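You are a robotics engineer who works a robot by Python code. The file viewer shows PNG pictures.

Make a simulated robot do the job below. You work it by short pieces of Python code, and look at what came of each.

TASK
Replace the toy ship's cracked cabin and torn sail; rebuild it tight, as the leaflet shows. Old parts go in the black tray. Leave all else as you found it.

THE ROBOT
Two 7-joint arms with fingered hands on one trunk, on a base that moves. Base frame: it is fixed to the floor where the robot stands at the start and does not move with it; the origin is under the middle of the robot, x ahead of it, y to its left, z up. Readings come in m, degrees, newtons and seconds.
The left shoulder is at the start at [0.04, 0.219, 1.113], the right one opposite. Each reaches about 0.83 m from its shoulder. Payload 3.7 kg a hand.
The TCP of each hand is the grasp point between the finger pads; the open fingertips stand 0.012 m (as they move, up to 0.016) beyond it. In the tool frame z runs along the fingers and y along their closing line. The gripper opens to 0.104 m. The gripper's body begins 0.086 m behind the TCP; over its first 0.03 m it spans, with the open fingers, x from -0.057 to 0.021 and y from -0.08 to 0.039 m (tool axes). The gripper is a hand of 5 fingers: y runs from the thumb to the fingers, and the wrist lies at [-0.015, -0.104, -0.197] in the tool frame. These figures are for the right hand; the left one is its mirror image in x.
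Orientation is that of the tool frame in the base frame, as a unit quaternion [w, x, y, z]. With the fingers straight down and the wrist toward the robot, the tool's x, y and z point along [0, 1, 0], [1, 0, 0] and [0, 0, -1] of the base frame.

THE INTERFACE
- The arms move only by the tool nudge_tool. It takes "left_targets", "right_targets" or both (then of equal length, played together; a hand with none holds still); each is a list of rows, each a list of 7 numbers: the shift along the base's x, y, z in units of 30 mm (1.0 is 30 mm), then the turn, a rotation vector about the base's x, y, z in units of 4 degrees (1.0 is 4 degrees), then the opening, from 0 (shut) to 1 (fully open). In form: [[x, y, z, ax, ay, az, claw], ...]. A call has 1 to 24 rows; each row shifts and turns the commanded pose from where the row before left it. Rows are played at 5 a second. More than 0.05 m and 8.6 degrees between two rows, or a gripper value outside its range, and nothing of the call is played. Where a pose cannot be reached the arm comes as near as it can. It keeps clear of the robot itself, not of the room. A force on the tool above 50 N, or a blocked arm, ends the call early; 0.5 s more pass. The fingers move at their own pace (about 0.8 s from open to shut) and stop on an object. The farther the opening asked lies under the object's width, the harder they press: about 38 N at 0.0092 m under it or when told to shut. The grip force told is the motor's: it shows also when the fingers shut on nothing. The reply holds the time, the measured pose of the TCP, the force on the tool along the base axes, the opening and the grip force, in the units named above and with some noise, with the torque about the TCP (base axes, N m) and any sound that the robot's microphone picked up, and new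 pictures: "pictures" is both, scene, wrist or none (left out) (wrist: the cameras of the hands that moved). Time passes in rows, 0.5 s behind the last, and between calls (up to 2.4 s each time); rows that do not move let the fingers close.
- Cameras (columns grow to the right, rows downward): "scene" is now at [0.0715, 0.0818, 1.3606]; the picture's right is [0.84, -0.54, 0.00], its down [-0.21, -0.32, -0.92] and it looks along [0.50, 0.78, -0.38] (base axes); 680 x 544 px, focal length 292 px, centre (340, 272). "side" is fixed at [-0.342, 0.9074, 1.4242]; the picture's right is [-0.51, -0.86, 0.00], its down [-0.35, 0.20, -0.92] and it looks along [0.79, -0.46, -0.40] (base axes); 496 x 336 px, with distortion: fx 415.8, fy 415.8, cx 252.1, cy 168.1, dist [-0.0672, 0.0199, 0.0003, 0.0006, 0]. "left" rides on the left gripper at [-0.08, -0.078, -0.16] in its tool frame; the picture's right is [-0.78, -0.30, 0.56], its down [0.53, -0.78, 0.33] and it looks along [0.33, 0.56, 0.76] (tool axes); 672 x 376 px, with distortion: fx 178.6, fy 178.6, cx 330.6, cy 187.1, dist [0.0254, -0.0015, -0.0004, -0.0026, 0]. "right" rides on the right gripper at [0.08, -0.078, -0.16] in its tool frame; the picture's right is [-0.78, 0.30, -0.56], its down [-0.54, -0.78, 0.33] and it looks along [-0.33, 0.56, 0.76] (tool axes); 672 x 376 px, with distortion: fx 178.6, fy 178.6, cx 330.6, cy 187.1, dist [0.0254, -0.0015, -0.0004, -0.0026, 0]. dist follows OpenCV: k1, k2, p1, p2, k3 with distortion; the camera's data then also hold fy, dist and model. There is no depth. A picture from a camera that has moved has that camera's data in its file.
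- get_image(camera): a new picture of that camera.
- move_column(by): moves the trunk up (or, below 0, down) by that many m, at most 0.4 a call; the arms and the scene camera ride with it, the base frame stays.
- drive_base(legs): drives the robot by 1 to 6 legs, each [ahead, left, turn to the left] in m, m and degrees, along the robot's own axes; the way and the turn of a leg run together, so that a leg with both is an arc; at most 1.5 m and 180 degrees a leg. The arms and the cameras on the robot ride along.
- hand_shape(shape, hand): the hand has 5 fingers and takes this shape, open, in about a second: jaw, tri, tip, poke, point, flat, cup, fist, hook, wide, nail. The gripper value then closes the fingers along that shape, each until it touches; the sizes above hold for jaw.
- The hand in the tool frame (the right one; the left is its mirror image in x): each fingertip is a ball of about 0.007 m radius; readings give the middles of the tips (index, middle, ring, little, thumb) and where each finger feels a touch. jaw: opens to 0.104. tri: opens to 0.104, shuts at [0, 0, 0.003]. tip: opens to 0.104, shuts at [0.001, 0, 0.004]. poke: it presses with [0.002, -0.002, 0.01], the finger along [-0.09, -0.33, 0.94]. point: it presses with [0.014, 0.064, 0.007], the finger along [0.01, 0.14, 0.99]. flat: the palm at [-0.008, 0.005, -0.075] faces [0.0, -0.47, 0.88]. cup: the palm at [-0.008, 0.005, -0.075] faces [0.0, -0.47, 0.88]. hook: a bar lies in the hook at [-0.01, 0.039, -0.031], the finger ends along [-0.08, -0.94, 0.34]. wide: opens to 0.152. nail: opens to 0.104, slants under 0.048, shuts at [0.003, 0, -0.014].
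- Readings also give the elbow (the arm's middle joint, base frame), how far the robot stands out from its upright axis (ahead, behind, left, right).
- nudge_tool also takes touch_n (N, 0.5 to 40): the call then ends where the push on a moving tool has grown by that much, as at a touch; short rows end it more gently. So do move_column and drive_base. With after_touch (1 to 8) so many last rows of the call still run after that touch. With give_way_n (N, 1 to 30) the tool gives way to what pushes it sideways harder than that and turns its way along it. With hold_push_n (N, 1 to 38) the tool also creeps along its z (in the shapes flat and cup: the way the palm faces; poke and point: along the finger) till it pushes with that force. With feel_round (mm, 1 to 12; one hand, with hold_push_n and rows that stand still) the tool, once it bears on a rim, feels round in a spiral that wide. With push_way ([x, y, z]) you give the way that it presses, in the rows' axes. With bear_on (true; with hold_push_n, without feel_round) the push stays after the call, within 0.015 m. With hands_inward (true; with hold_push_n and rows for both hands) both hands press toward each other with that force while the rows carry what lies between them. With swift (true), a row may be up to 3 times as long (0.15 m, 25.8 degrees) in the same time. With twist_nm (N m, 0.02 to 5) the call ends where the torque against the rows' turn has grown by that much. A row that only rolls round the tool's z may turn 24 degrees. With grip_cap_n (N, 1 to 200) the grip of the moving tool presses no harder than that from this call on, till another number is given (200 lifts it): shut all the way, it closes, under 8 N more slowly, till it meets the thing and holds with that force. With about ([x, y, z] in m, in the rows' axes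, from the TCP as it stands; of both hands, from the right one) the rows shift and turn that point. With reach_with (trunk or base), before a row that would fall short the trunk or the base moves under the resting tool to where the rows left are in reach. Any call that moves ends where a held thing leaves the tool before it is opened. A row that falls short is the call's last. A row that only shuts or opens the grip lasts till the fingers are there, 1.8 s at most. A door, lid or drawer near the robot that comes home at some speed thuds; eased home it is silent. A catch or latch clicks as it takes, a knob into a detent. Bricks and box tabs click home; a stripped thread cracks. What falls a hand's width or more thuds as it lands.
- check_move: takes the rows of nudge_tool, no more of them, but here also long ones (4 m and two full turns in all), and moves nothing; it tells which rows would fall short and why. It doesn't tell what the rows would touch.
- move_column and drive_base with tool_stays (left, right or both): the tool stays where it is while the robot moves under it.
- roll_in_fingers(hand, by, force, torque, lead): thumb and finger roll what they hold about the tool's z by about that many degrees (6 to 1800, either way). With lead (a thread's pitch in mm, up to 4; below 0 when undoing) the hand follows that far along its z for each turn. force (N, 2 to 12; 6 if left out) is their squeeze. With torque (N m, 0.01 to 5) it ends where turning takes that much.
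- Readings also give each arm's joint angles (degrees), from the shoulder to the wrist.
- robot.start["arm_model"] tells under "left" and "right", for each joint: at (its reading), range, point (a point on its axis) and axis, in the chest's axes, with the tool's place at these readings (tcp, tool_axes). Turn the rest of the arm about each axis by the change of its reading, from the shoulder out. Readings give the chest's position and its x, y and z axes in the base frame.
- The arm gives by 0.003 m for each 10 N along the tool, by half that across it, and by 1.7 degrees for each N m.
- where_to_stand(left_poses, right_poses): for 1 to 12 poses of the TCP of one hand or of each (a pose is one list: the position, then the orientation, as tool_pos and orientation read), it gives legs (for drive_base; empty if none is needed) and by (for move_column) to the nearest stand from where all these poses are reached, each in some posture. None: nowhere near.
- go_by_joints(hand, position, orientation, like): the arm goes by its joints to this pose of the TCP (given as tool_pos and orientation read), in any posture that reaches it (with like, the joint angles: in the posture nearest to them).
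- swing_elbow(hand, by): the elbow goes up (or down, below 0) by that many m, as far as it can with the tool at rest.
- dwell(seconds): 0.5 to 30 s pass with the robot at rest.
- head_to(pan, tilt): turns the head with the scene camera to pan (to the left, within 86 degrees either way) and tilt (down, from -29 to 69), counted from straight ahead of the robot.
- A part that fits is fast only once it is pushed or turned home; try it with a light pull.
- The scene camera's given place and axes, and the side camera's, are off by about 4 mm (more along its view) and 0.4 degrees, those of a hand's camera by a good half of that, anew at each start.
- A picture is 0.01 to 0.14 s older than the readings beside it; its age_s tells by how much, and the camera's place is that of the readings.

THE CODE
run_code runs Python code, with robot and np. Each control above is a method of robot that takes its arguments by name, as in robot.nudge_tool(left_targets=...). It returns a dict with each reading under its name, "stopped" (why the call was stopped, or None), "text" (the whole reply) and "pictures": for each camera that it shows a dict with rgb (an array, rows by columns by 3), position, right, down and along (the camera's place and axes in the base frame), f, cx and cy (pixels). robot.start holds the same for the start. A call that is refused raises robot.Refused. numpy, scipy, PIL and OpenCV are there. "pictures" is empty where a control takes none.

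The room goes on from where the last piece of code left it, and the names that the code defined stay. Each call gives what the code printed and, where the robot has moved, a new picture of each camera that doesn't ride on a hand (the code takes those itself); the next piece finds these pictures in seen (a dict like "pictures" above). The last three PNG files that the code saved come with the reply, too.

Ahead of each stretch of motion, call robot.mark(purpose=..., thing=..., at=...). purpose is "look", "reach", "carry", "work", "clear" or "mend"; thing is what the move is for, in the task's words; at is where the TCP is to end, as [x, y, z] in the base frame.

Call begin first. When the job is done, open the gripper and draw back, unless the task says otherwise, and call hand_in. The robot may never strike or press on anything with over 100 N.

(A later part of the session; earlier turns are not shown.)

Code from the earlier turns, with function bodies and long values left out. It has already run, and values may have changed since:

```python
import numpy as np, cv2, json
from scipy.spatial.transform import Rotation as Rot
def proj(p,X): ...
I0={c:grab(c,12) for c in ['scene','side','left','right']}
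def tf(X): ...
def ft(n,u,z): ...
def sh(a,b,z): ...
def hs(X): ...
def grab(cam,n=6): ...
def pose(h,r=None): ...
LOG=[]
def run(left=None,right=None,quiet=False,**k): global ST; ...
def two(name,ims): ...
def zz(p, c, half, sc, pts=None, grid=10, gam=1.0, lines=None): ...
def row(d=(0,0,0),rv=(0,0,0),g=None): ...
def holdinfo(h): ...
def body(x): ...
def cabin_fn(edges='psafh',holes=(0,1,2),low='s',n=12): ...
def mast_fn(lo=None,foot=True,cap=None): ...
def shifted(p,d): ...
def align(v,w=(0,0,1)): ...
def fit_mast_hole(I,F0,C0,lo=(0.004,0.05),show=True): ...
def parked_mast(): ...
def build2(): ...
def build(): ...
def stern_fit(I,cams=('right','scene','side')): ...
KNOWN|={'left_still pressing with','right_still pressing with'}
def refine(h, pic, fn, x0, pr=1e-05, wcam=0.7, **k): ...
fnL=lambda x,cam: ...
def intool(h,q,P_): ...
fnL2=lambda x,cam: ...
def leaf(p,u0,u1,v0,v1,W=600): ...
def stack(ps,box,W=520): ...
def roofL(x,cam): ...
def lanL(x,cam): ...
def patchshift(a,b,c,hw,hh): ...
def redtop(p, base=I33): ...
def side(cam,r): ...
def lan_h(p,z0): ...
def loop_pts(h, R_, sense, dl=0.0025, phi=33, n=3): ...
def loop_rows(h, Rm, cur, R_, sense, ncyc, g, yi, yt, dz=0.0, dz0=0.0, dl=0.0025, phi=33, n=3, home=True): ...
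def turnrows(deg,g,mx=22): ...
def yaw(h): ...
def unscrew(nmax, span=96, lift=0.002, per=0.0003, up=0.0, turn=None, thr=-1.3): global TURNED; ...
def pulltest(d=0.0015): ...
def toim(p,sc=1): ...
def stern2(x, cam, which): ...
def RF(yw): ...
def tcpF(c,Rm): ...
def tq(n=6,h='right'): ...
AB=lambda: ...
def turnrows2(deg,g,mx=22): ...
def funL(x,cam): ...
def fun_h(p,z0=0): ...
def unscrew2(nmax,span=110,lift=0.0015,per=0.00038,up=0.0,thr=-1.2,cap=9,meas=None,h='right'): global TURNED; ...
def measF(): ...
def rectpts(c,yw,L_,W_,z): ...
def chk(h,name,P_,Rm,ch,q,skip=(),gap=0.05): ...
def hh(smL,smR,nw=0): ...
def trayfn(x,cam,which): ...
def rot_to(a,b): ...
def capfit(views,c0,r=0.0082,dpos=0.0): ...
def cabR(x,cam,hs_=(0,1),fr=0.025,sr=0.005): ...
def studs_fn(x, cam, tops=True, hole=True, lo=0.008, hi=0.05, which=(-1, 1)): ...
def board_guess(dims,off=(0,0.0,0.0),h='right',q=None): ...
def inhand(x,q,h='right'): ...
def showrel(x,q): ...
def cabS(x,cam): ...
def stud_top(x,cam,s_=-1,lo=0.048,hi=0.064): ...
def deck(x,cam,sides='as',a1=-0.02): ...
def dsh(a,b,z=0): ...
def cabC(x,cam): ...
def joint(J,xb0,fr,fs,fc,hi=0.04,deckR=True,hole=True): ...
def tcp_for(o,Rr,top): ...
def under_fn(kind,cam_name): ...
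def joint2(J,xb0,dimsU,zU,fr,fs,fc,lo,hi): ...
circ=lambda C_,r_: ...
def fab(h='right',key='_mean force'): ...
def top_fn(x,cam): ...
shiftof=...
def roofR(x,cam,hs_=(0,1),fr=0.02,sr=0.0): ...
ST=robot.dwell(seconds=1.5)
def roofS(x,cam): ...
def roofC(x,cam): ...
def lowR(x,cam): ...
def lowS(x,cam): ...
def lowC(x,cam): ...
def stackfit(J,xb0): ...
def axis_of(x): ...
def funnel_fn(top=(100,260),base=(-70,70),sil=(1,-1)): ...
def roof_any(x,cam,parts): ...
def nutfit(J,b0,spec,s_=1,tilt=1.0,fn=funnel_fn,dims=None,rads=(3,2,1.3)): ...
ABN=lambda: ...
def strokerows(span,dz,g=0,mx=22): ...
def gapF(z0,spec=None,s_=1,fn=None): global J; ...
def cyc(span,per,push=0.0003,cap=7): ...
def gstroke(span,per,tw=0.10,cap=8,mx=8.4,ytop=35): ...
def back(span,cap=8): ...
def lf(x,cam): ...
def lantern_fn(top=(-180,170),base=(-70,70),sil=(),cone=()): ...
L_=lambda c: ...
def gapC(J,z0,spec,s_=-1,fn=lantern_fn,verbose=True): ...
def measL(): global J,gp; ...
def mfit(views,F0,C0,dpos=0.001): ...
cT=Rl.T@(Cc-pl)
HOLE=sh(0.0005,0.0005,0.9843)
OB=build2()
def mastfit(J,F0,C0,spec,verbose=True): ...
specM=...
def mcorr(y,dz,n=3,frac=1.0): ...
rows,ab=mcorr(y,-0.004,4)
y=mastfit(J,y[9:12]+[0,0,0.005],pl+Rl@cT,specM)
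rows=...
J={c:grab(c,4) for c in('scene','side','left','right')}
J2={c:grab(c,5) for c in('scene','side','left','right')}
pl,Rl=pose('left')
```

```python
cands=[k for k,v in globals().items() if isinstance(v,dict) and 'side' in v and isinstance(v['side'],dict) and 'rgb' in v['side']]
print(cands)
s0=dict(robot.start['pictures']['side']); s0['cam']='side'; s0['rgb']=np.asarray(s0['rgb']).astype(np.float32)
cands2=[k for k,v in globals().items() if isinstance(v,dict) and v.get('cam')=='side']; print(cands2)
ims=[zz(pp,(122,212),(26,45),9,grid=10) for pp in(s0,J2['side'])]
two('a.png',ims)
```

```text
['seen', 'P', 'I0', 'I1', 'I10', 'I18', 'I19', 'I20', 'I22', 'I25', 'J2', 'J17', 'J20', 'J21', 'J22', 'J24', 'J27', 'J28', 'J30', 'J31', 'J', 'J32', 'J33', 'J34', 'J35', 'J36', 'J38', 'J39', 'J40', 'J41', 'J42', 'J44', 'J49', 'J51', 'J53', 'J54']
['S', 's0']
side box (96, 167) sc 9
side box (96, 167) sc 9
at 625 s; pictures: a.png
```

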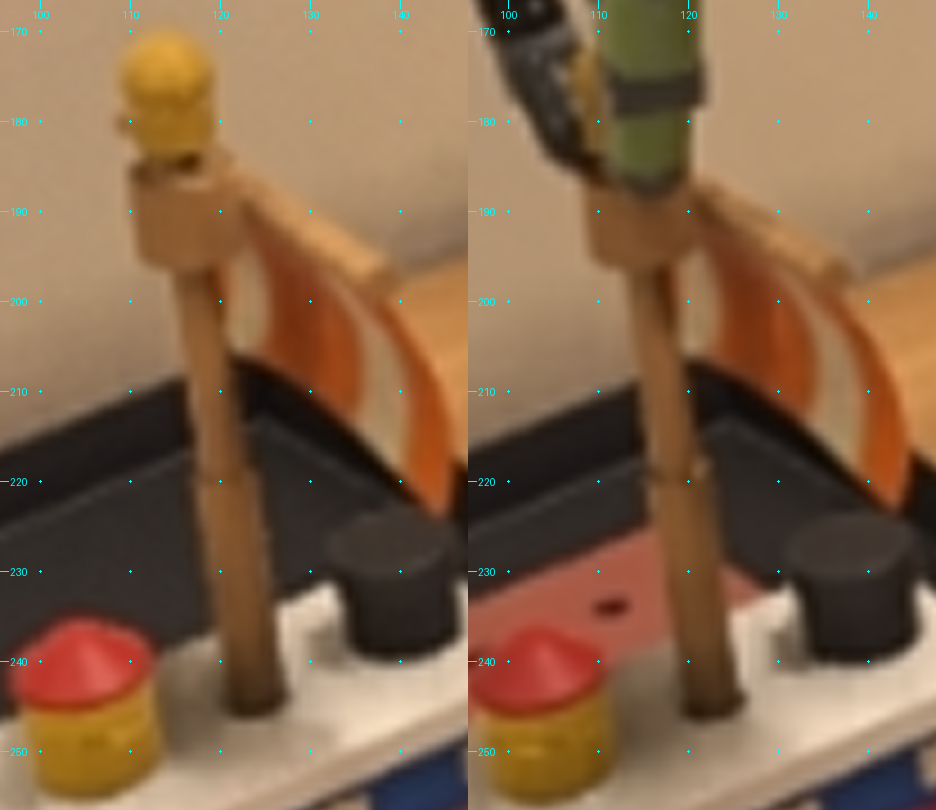

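```python
r=run(left=[row((0,0,-0.001),g=0)]*4,touch_n=7,grip_cap_n=13); holdinfo('left'); print(fab('left'))
J3b={'side':grab('side',8)}; Ja=J2['side']
print('hub shift',shiftof(Ja,J3b['side'],(107,191,121,201)),'step',shiftof(Ja,J3b['side'],(113,214,125,224)))
fz=ST['left_wrist_force'][2]
up=(fz+3.5)*0.00033; print('up',up)
r=run(left=[row((0,0,up/4),g=0)]*4+[row(g=0)]*2); holdinfo('left'); print(fab('left'))
J3c={'side':grab('side',8)}
print('hub shift',shiftof(Ja,J3c['side'],(107,191,121,201)),'step',shiftof(Ja,J3c['side'],(113,214,125,224)))
two('b.png',[zz(pp,(122,212),(26,45),9,grid=10) for pp in(J3b['side'],J3c['side'])])
```

```text
left t 626.3 p [0.3345 0.7849 1.1177] ship [0.0014 0.0002 1.1177] ypr [6.77 1.54 2.77] F [-0.3, 0.2, 13.7] T [-0.04, -0.07, -0.03] gap 0.0068 grip 13.1 q [110.1, 5.5, -97.5, 76.5, 77.1, -69.1, 66.9] elb [0.342 0.961 1.304]
  tips [[-0.0092, 0.0064, 0.0032], [0.0087, 0.0072, 0.0022], [0.0, -0.0107, 0.0017]] touch [[-0.0052, 0.0059, 0.0058], [0.0075, 0.0037, 0.0044], None, None, [-0.0001, -0.0068, 0.003]] meanF None
[-0.27 -0.24 13.7 ]
hub shift [ 0.02 -0.05] step [-0.04 -0.08]
up 0.005676
left t 627.6 p [0.3342 0.785  1.118 ] ship [ 0.0012 -0.0001  1.118 ] ypr [6.84 1.22 2.59] F [-0.2, -0.6, 7.1] T [0.03, -0.02, -0.02] gap 0.0065 grip 12.8 q [111.5, 5.2, -98.7, 76.2, 79.0, -68.5, 66.7] elb [0.338 0.958 1.311]
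  tips [[-0.0092, 0.0064, 0.0032], [0.0087, 0.0072, 0.0022], [0.0, -0.0107, 0.0017]] touch [[-0.0066, 0.0042, 0.0042], [0.0066, 0.005, 0.0035], None, None, [-0.0001, -0.0074, 0.0024]] meanF [-0.03, 0.16, 6.71]
[-0.16  0.01  6.71]
hub shift [-0.08 -0.16] step [ 0.04 -0.11]
side box (96, 167) sc 9
side box (96, 167) sc 9
at 628 s; pictures: scene, side, b.png
```

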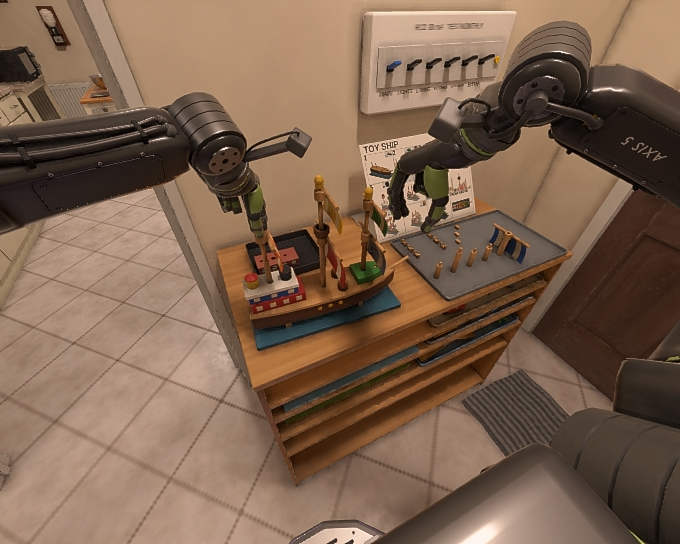

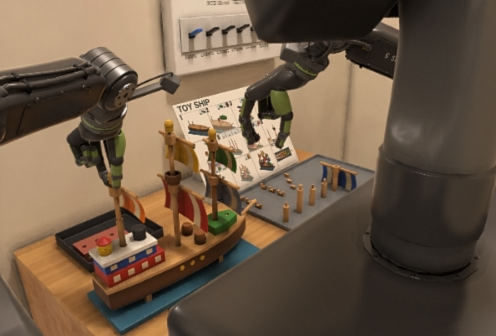

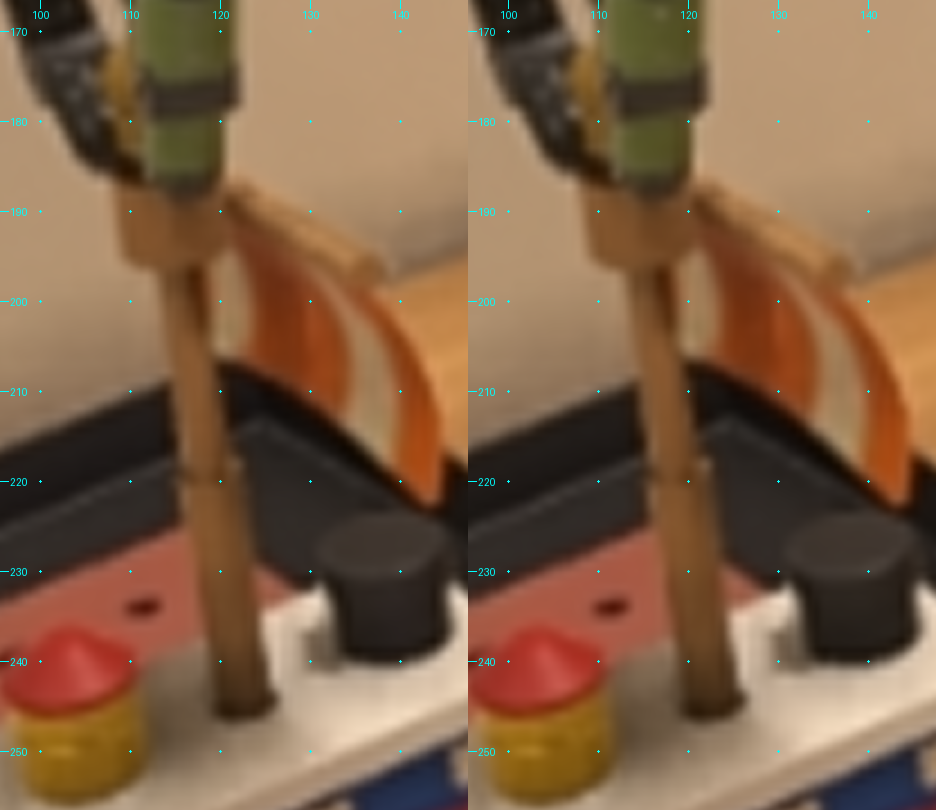

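```python
for k in('I0','I1'):
    so=globals()[k]['side']
    print(k,'hub',shiftof(so,J3b['side'],(108,192,120,200)),'step',shiftof(so,J3b['side'],(114,214,126,224)),'funnel',shiftof(so,J3b['side'],(130,222,148,241)),'lantern',shiftof(so,J3b['side'],(97,244,114,258)),'hull',shiftof(so,J3b['side'],(100,290,135,312)),'main',shiftof(so,J3b['side'],(162,165,186,190)),'roof',shiftof(so,J3b['side'],(112,240,135,258)))
r=run(left=[row((0,0,0.001),g=0)]*10,touch_n=9.5); holdinfo('left'); print(fab('left'))
J3c={'side':grab('side',8)}
print('hub shift',shiftof(Ja,J3c['side'],(107,191,121,201)),'step',shiftof(Ja,J3c['side'],(113,214,125,224)))
```

```text
I0 hub [-1.55 -0.11] step [-1.75 -0.68] funnel [-1.21  0.28] lantern [-0.68  0.16] hull [-1.49  0.38] main [-1.03  0.19] roof [-1.6  0.6]
I1 hub [-1.56 -0.08] step [-1.74 -0.45] funnel [-1.22  0.27] lantern [-0.66  0.16] hull [-1.47  0.38] main [-1.05  0.18] roof [-1.6   0.61]
left t 630.1 p [0.335  0.7849 1.1239] ship [0.0015 0.0007 1.1239] ypr [6.92 1.07 2.42] F [1.4, -0.2, -0.6] T [-0.01, -0.01, -0.04] gap 0.0048 grip 9.2 q [112.0, 5.0, -98.1, 75.5, 79.7, -69.4, 65.8] elb [0.338 0.96  1.313]
  tips [[-0.0092, 0.0073, 0.003], [0.0092, 0.008, 0.0031], [-0.0003, -0.0111, 0.0028]] touch [[-0.0064, 0.0041, 0.0032], [0.0071, 0.005, 0.0032], None, None, [0.0, -0.0075, 0.0023]] meanF None
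[ 0.53  1.31 -0.6 ]
hub shift [-0.53 -3.3 ] step [-0.47 -0.49]
at 630 s; pictures: scene, side
```

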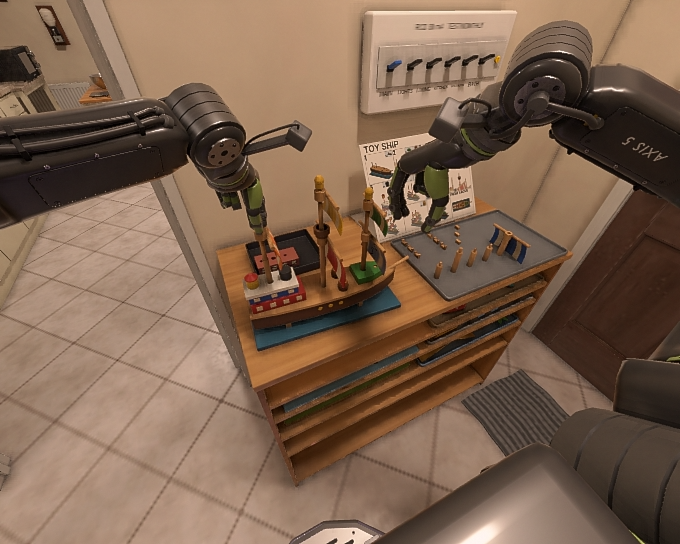

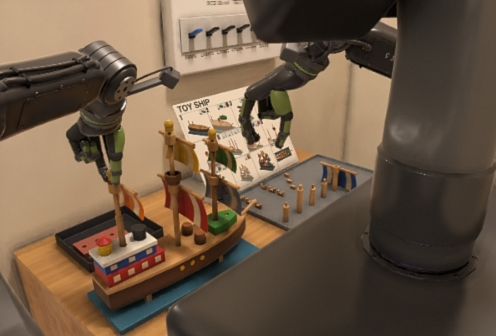

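```python
last=None
for r_ in LOG:
    if 'left_tool_pos' not in r_: continue
    s=hs(r_['left_tool_pos'])
    if np.linalg.norm(s[:2])<0.02 and r_['clock']<200:
        print(r_['clock'],s,'F',r_['left_wrist_force'],'T',r_['left_ft_torque'],'gap',r_['left_finger_gap'],r_['left_grip_force'],r_.get('left_shape'),(r_['stopped'] or '')[:70],{k:v for k,v in r_.items() if k not in KNOWN and not k.startswith('stopped')})
print([ (r_['clock'],[l for l in r_['text'].split('\n') if 'sound' in l.lower() or 'click' in l.lower() or 'heard' in l.lower()]) for r_ in LOG if 'sound' in r_['text'].lower() or 'click' in r_['text'].lower() or 'heard' in r_['text'].lower()])
two('a.png',[zz(pp,(122,212),(26,45),9,grid=10) for pp in(I0['side'],J3b['side'],J3c['side'])])
```

```text
19.5 [ 0.0006 -0.0005  1.0676] F [-0.1, 0.2, -0.4] T [-0.02, -0.01, 0.02] gap 0.0252 0.0 tri  {}
21.4 [ 0.0007 -0.002   1.0693] F [-1.6, -0.9, 2.0] T [0.04, -0.08, 0.0] gap 0.0091 21.9 tri  {}
22.6 [ 0.0024 -0.0012  1.0698] F [-1.6, -1.3, -6.5] T [0.0, 0.02, 0.01] gap 0.009 22.4 tri  {}
23.7 [ 0.0017 -0.0016  1.074 ] F [-0.2, -2.3, -7.1] T [0.02, 0.01, -0.01] gap 0.009 21.9 tri  {}
26.6 [-0.0002 -0.0004  1.1552] F [-0.7, 0.0, -0.5] T [0.0, 0.01, 0.01] gap 0.009 21.8 tri  {}
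28.3 [-0.0009 -0.001   1.204 ] F [0.6, -0.1, 0.1] T [0.01, -0.01, 0.0] gap 0.0 10.2 tri  {}
[]
side box (96, 167) sc 9
side box (96, 167) sc 9
side box (96, 167) sc 9
at 630 s; pictures: a.png
```

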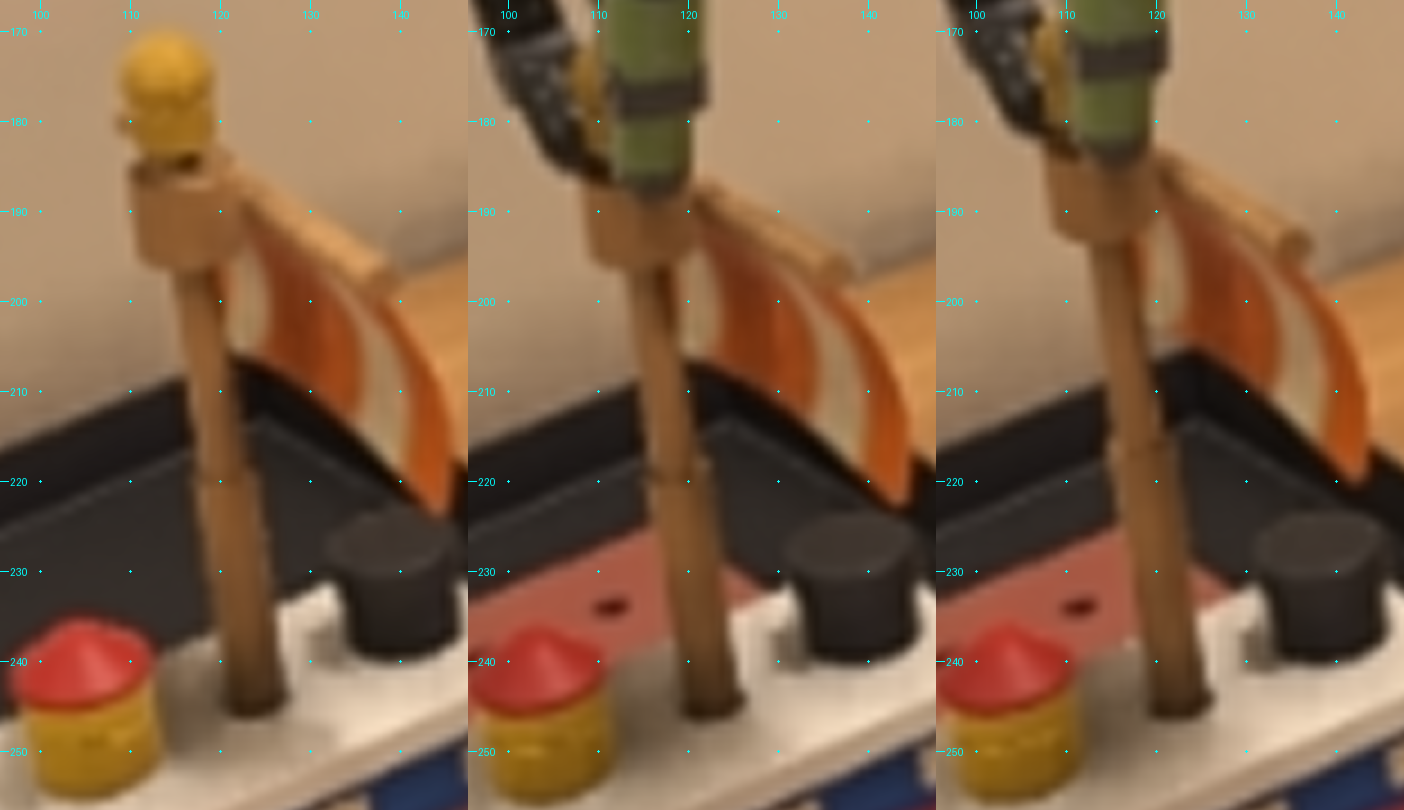

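```python
pl,Rl=pose('left')
robot.mark(purpose='work',thing='rear mast',at=[float(pl[0]),float(pl[1]),1.117])
r=run(left=[row(dsh(0.0002,0.0003,0.004),g=0)]+[row((0,0,0.009),g=0)]*4+[row((0,0,0.003),g=0)],grip_cap_n=10); print(fab('left'))
def hubz(n=6):
    s=grab('side',n); return s
rows=[row((0,0,-0.002),g=0)]*24
r=run(left=rows,touch_n=2.2); holdinfo('left'); print(fab('left'))
Jh=grab('side',8)
two('b.png',[zz(pp,(122,205),(26,52),8,grid=10) for pp in(I0['side'],J3b['side'],Jh)])
```

```text
left t 631.9 p [0.3359 0.7849 1.1663] ship [0.0017 0.0015 1.1663] ypr [6.75 0.91 2.41] F [0.6, 0.6, -0.5] T [0.04, -0.03, -0.02] gap 0.0047 grip 7.0 q [114.8, 4.0, -94.6, 71.1, 82.9, -73.1, 61.2] elb [0.332 0.953 1.326]
[-0.44  0.73 -0.5 ]
left t 637.2 p [0.3362 0.7862 1.1187] ship [0.0005 0.0021 1.1187] ypr [6.75 0.91 2.41] F [0.9, -0.1, 0.2] T [-0.01, -0.02, 0.03] gap 0.0047 grip 7.0 q [111.0, 5.1, -97.8, 76.0, 78.6, -69.3, 66.3] elb [0.339 0.956 1.308]
  tips [[-0.0076, 0.0068, 0.0033], [0.009, 0.0079, 0.0021], [-0.0003, -0.0122, 0.0026]] touch [[-0.006, 0.0053, 0.0031], [0.0067, 0.0051, 0.0035], None, None, [-0.0001, -0.0067, 0.0031]] meanF None
[0.31 0.85 0.2 ]
side box (96, 153) sc 8
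side box (96, 153) sc 8
side box (96, 153) sc 8
at 637 s; pictures: scene, side, b.png
```

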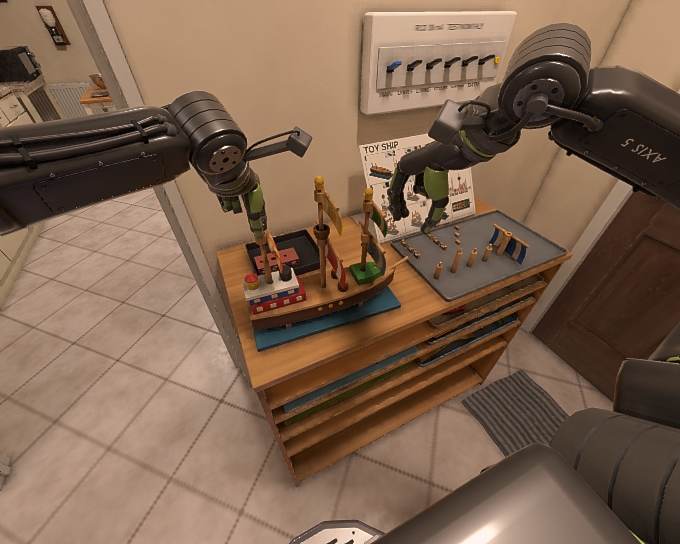

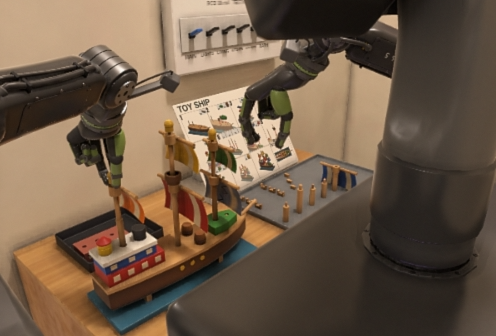

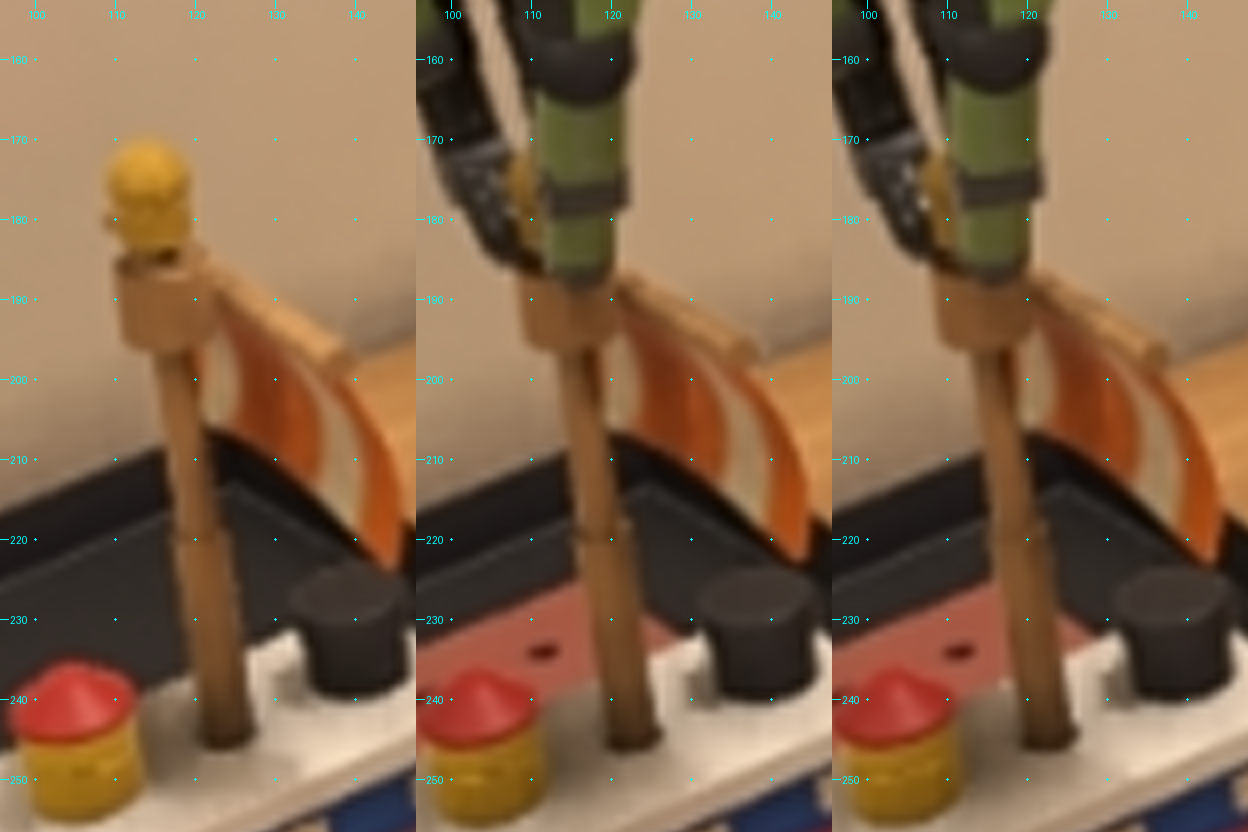

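```python
LF=OB['leaflet'][:,:3]; cLf=LF.mean(0); print(tf(cLf),tf(LF.min(0)),tf(LF.max(0)))
res=[]
for k,v in list(globals().items()):
    items=[]
    if isinstance(v,dict) and 'rgb' in v and 'cam' in v: items=[(k,v)]
    elif isinstance(v,dict): items=[(k+':'+str(c),w) for c,w in v.items() if isinstance(w,dict) and 'rgb' in w and 'cam' in w]
    for nm,pp in items:
        try:
            d=cLf-np.array(pp['position']); 
            if d@np.array(pp['along'])<=0: continue
            uv=proj(pp,cLf); H,W=np.asarray(pp['rgb']).shape[:2]
            if 0<uv[0]<W and 0<uv[1]<H:
                s=np.linalg.norm(proj(pp,cLf+[0,0,0.01])-uv); s2=np.linalg.norm(proj(pp,cLf+ft(0,0.01,0)-ft(0,0,0))-uv); res.append((round(float(np.sqrt(s*s2)),2),nm,np.round(uv).tolist()))
        except Exception as ex: pass
res.sort(reverse=True); print(res[:30])
```

```text
[0.795 0.075 0.99 ] [ 0.6059 -0.0832  0.86  ] [0.9841 0.2332 1.12  ]
[(8.7, 'I21:left', [183.0, 2.0]), (8.13, 'I20:left', [174.0, 18.0]), (6.57, 'I23:left', [237.0, 48.0]), (6.24, 'I19:left', [174.0, 72.0]), (5.77, 'J14:right', [518.0, 130.0]), (5.67, 'J45:right', [515.0, 125.0]), (5.54, 'J37:right', [509.0, 128.0]), (5.52, 'J18:right', [508.0, 135.0]), (5.34, 'J44:right', [503.0, 137.0]), (5.32, 'j:right', [502.0, 130.0]), (5.32, 'b_:right', [502.0, 130.0]), (5.32, 'a_:right', [502.0, 130.0]), (5.32, 'J48:right', [502.0, 130.0]), (5.32, 'J47:right', [502.0, 130.0]), (5.31, 'J46:right', [502.0, 130.0]), (5.14, 'J36:right', [494.0, 139.0]), (5.0, 'J26:left', [224.0, 303.0]), (4.89, 'I39:right', [543.0, 341.0]), (4.8, 'J0:right', [540.0, 339.0]), (4.8, 'I41:right', [540.0, 339.0]), (4.73, 'I40:right', [537.0, 338.0]), (4.61, 'J27:left', [238.0, 305.0]), (4.6, 'I1:scene', [531.0, 331.0]), (4.6, 'I0:scene', [531.0, 331.0]), (4.6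, 'C', [531.0, 331.0]), (4.53, 'J25:left', [239.0, 300.0]), (4.51, 'J13:right', [492.0, 130.0]), (4.38, 'J1:right', [590.0, 253.0]), (4.36, 'I:right', [534.0, 318.0]), (4.36, 'I34:right', [534.0, 318.0])]
at 637 s; pictures: none, as the robot has not moved
```

```python
Js=grab('scene',10)
zz(I0['scene'],(535,335),(85,85),7,grid=0).save('a.png')
zz(Js,(420,190),(68,68),8,grid=0).save('b.png')
```

```text
scene box (450, 250) sc 7
scene box (352, 122) sc 8
at 637 s; pictures: a.png, b.png
```

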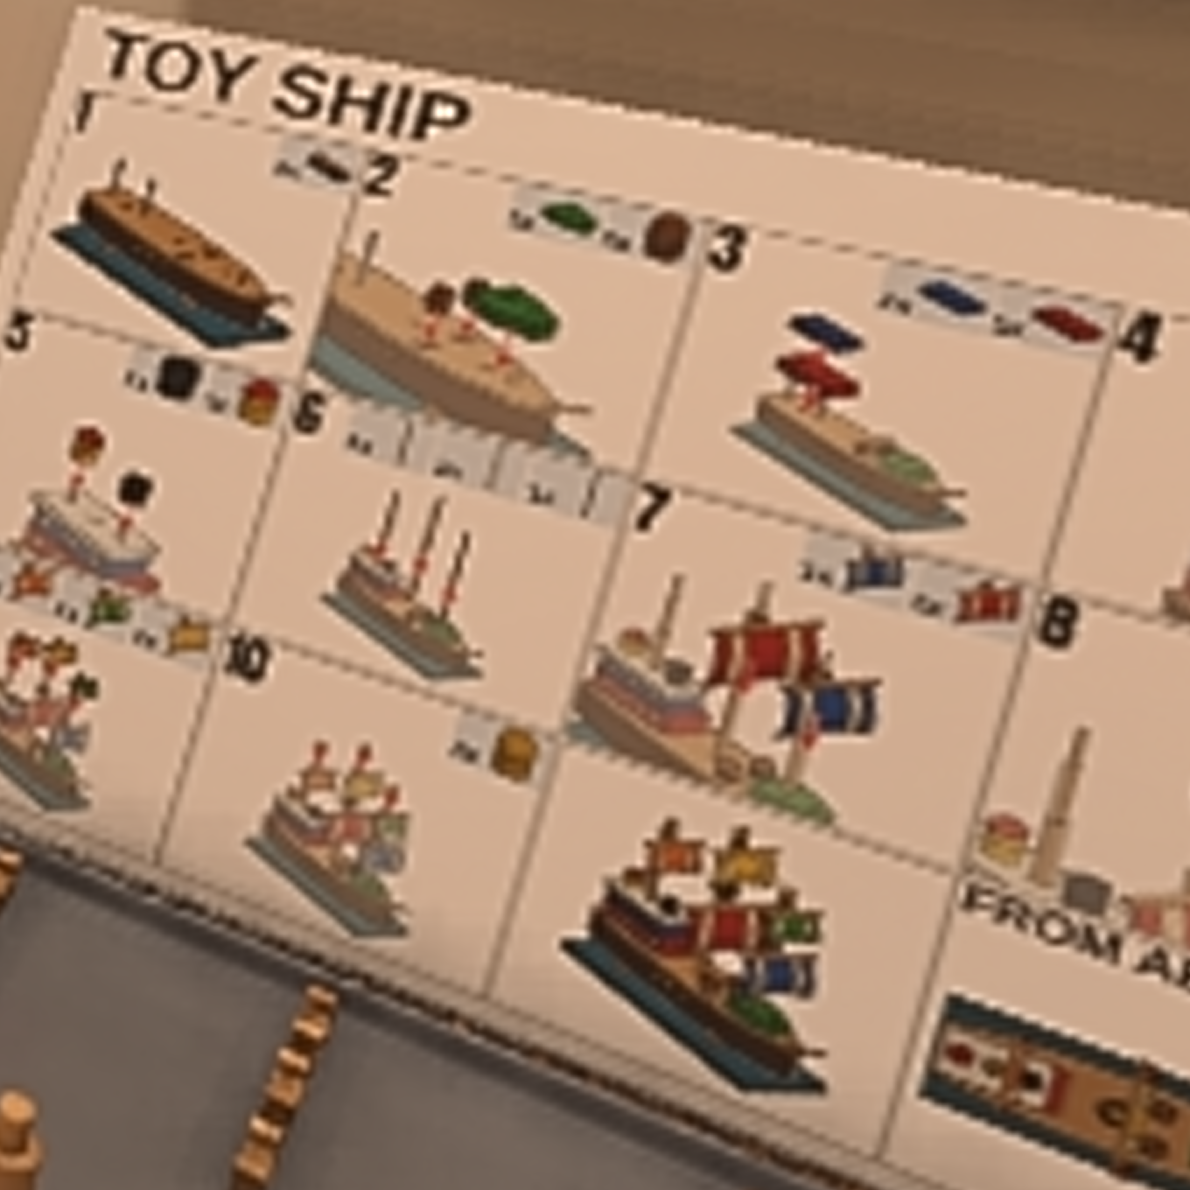

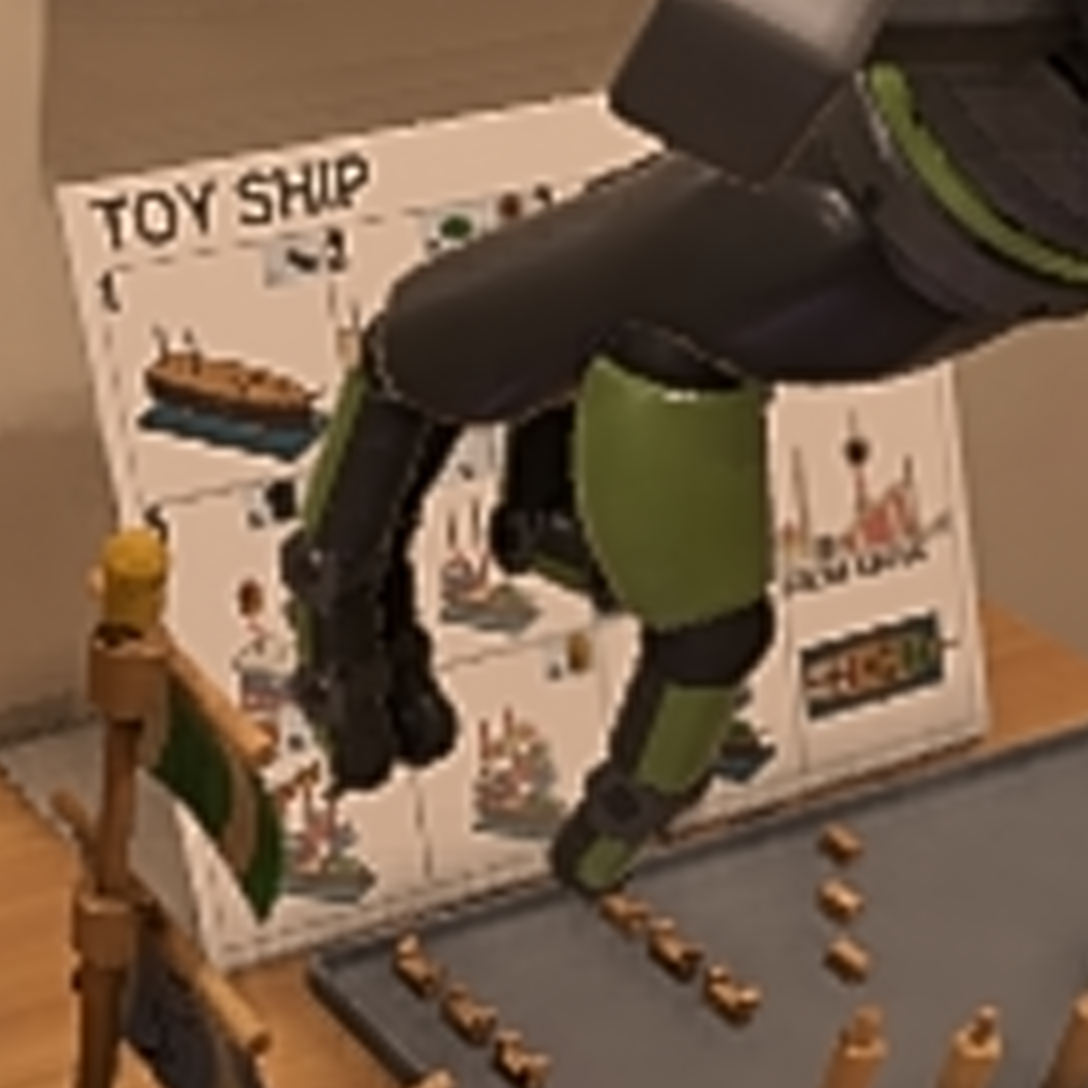

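```python
r=run(left=[row(dsh(0.0002,-0.0003,-0.001),g=0)]*2+[row((0,0,-0.0012),g=0)]*13,touch_n=22,grip_cap_n=20); holdinfo('left'); print(fab('left'))
Jh2=grab('side',8)
for nm,a_ in(('vs free',Jh),('vs 13N',J3b['side'])):
    print(nm,'hub',shiftof(a_,Jh2,(108,192,120,200)),'step',shiftof(a_,Jh2,(114,214,126,224)),'funnel',shiftof(a_,Jh2,(130,222,148,241)))
two('c.png',[zz(pp,(122,205),(26,52),8,grid=10) for pp in(I0['side'],Jh,Jh2)])
```

```text
left t 641.0 p [0.3342 0.7836 1.1176] ship [ 0.0026 -0.0004  1.1176] ypr [6.93 1.62 2.7 ] F [-2.4, -0.1, 3.0] T [0.02, -0.04, 0.01] gap 0.0044 grip 19.9 q [110.5, 5.4, -97.6, 76.6, 77.3, -69.2, 67.2] elb [0.339 0.961 1.307]
  STOPPED: stopped in row 15 (left hand): the force on the tool changed by as much as was asked; the commanded pose now lies on the row's line, as far along as the tool got
  extra {'stopped in row 15 (left hand)': "the force on the tool changed by as much as was asked; the commanded pose now lies on the row's line, as far along as the tool got"}
  tips [[-0.0087, 0.0065, 0.0033], [0.0088, 0.0064, 0.003], [-0.0006, -0.0103, 0.0013]] touch [[-0.0057, 0.0053, 0.0037], [0.0075, 0.0047, 0.0027], None, None, [0.0005, -0.006, 0.0014]] meanF None
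[-0.48 -2.35  3.  ]
vs free hub [-0.04 -0.18] step [ 0.11 -0.39] funnel [-0.02  0.04]
vs 13N hub [-0.19 -0.36] step [0.02 0.02] funnel [-0.05 -0.04]
side box (96, 153) sc 8
side box (96, 153) sc 8
side box (96, 153) sc 8
at 641 s; pictures: scene, side, c.png
```

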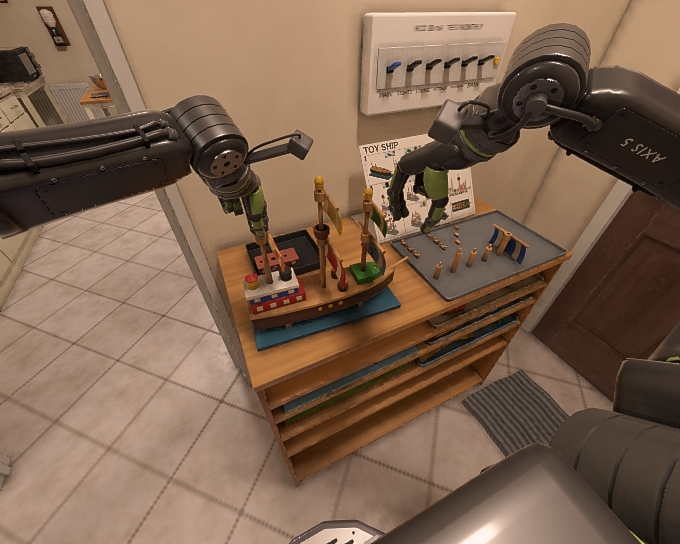

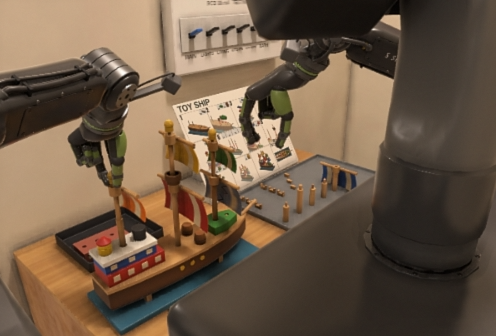

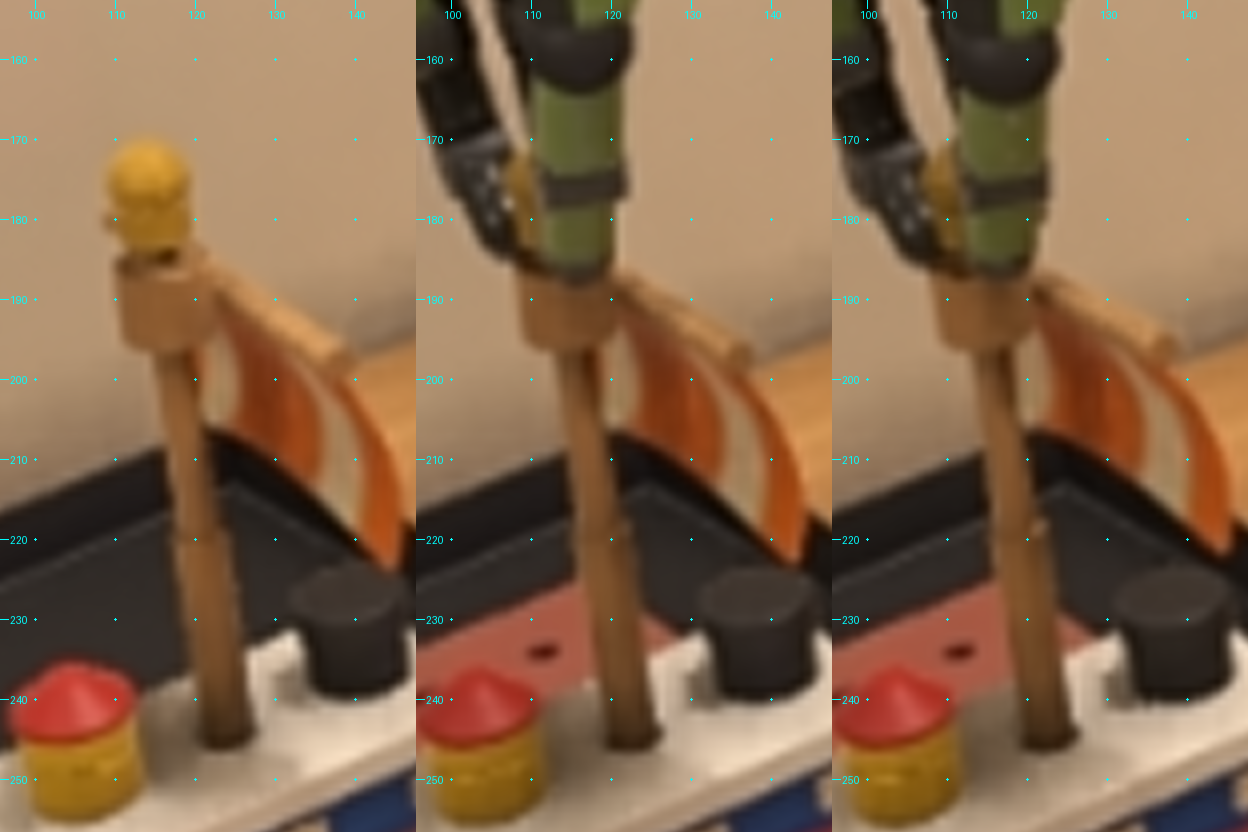

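```python
r=run(left=[row(dsh(0,-0.0006,0.001),g=0)]+[row((0,0,0.0011),g=0)]*3+[row(g=0)]*2,grip_cap_n=14); holdinfo('left'); print(fab('left'))
Jh3=grab('side',8)
print('hub',shiftof(Jh2,Jh3,(108,192,120,200)),'step',shiftof(Jh2,Jh3,(114,214,126,224)),'funnel',shiftof(Jh2,Jh3,(130,222,148,241)))
two('a.png',[zz(pp,(122,205),(26,52),8,grid=10) for pp in(I0['side'],Jh2,Jh3)])
```

```text
left t 643.0 p [0.3351 0.7845 1.1185] ship [0.0019 0.0007 1.1185] ypr [6.83 0.9  2.57] F [-2.0, 0.5, -4.7] T [0.03, 0.02, 0.02] gap 0.006 grip 14.3 q [110.6, 5.2, -97.3, 76.3, 78.0, -69.8, 66.4] elb [0.339 0.959 1.307]
  tips [[-0.0085, 0.0076, 0.0035], [0.0099, 0.0081, 0.003], [-0.0011, -0.009, 0.0024]] touch [[-0.0046, 0.0057, 0.003], [0.0079, 0.0056, 0.0025], None, None, [0.0002, -0.0049, 0.0022]] meanF [-1.27, -0.01, -3.5]
[-0.3  -1.23 -3.5 ]
hub [-0.21 -0.46] step [-0.12 -0.  ] funnel [ 0.02 -0.02]
side box (96, 153) sc 8
side box (96, 153) sc 8
side box (96, 153) sc 8
at 643 s; pictures: scene, side, a.png
```

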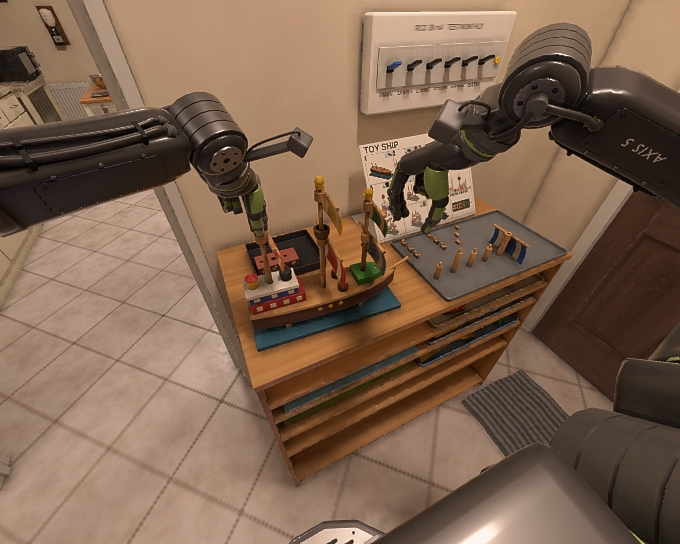

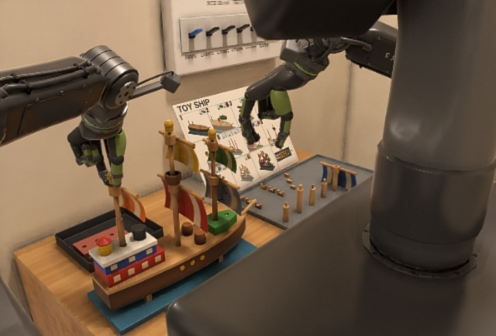

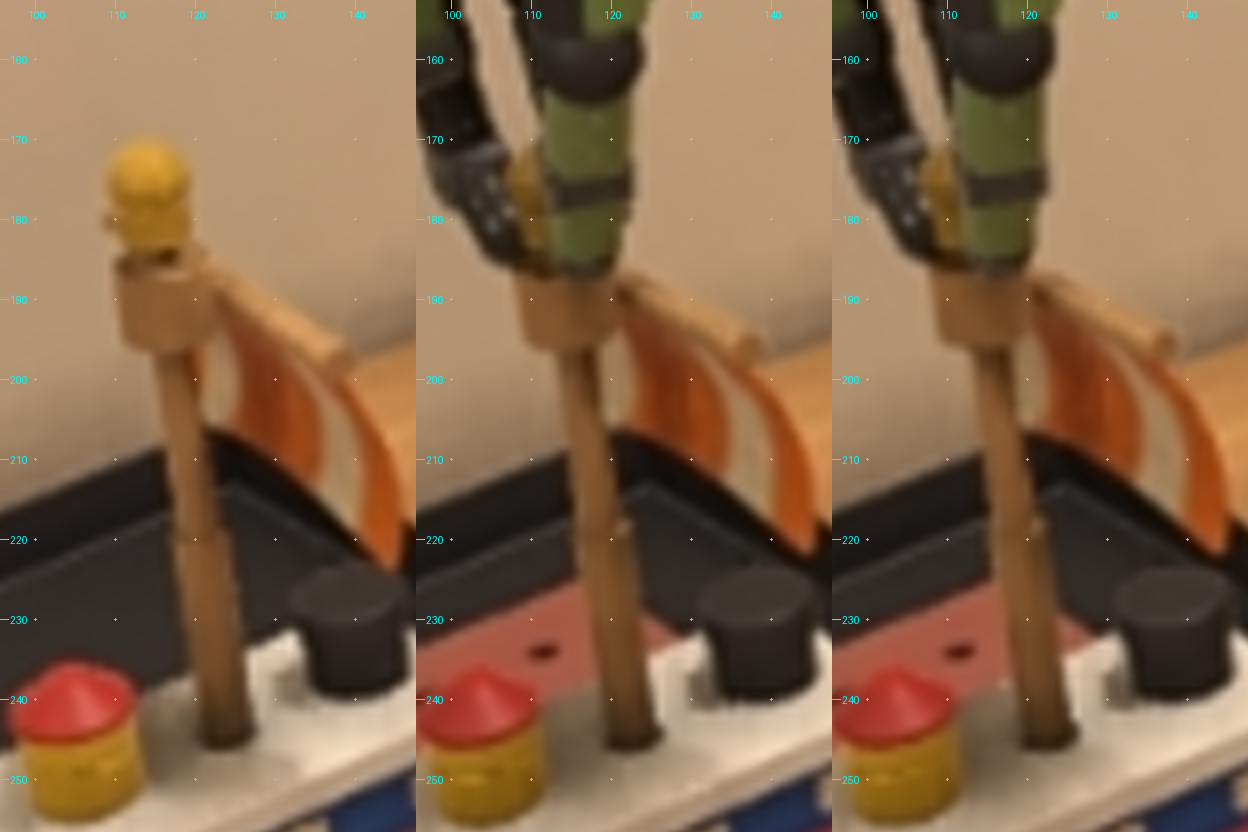

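```python
r=run(left=[row(dsh(-0.0001,-0.0004,0),g=0)]*2+[row(g=0)]*3); holdinfo('left'); print(fab('left'))
Jh4=grab('side',8)
print('hub',shiftof(Jh2,Jh4,(108,192,120,200)),'step',shiftof(Jh2,Jh4,(114,214,126,224)),'funnel',shiftof(Jh2,Jh4,(130,222,148,241)))
```

```text
left t 644.3 p [0.3346 0.7844 1.1189] ship [0.0019 0.0002 1.1189] ypr [6.76 1.15 2.5 ] F [-1.0, -0.6, -3.1] T [0.0, -0.01, -0.01] gap 0.006 grip 13.4 q [110.7, 5.3, -97.2, 76.6, 77.9, -69.9, 66.7] elb [0.34  0.962 1.311]
  tips [[-0.0085, 0.0076, 0.0035], [0.0099, 0.0081, 0.003], [-0.0011, -0.009, 0.0024]] touch [[-0.0047, 0.0063, 0.0028], [0.0081, 0.0061, 0.003], None, None, [0.0001, -0.006, 0.0022]] meanF [-0.71, -0.12, -4.48]
[-0.05 -0.72 -4.48]
hub [-0.16 -0.51] step [-0.09  0.04] funnel [ 0.03 -0.08]
at 644 s; pictures: scene, side
```

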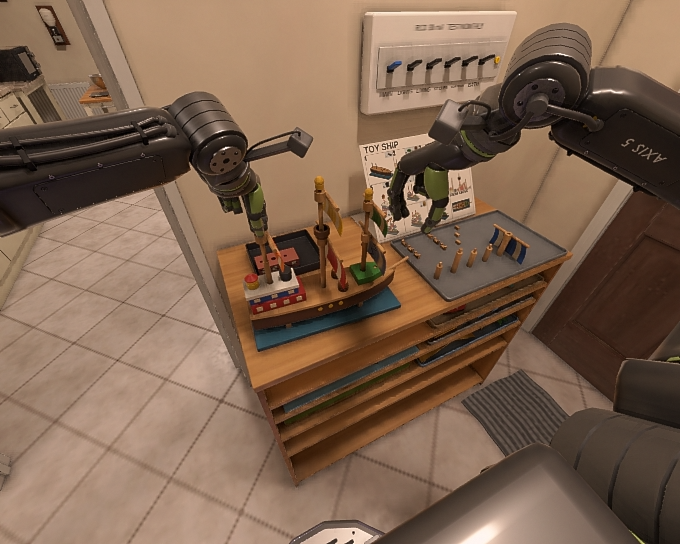

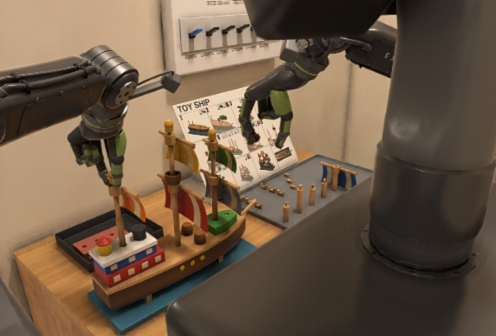

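```python
r=run(left=[row((0,0,-0.002),g=0)]*9,touch_n=20,grip_cap_n=18); holdinfo('left'); print(fab('left'))
Jh5=grab('side',8)
print('hub',shiftof(Jh2,Jh5,(108,192,120,200)),'vs13N',shiftof(J3b['side'],Jh5,(108,192,120,200)))
two('b.png',[zz(pp,(122,205),(26,52),8,grid=10) for pp in(I0['side'],Jh4,Jh5)])
```

```text
left t 646.8 p [0.332  0.7847 1.1165] ship [ 0.001  -0.0023  1.1165] ypr [6.85 1.7  2.78] F [-0.6, 0.1, 1.7] T [0.04, -0.05, -0.02] gap 0.0055 grip 17.6 q [110.2, 5.7, -96.9, 77.4, 76.7, -69.7, 67.4] elb [0.343 0.966 1.307]
  STOPPED: stopped in row 9 (left hand): the force on the tool changed by as much as was asked; the commanded pose now lies on the row's line, as far along as the tool got
  extra {'stopped in row 9 (left hand)': "the force on the tool changed by as much as was asked; the commanded pose now lies on the row's line, as far along as the tool got"}
  tips [[-0.0087, 0.0065, 0.003], [0.0099, 0.0081, 0.003], [-0.0026, -0.0077, 0.0019]] touch [[-0.0062, 0.0065, 0.0035], [0.0077, 0.0075, 0.0028], None, None, [-0.0008, -0.0047, 0.0022]] meanF None
[-0.24 -0.56  1.7 ]
hub [0.27 0.05] vs13N [-0.02 -0.17]
side box (96, 153) sc 8
side box (96, 153) sc 8
side box (96, 153) sc 8
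at 647 s; pictures: scene, side, b.png
```

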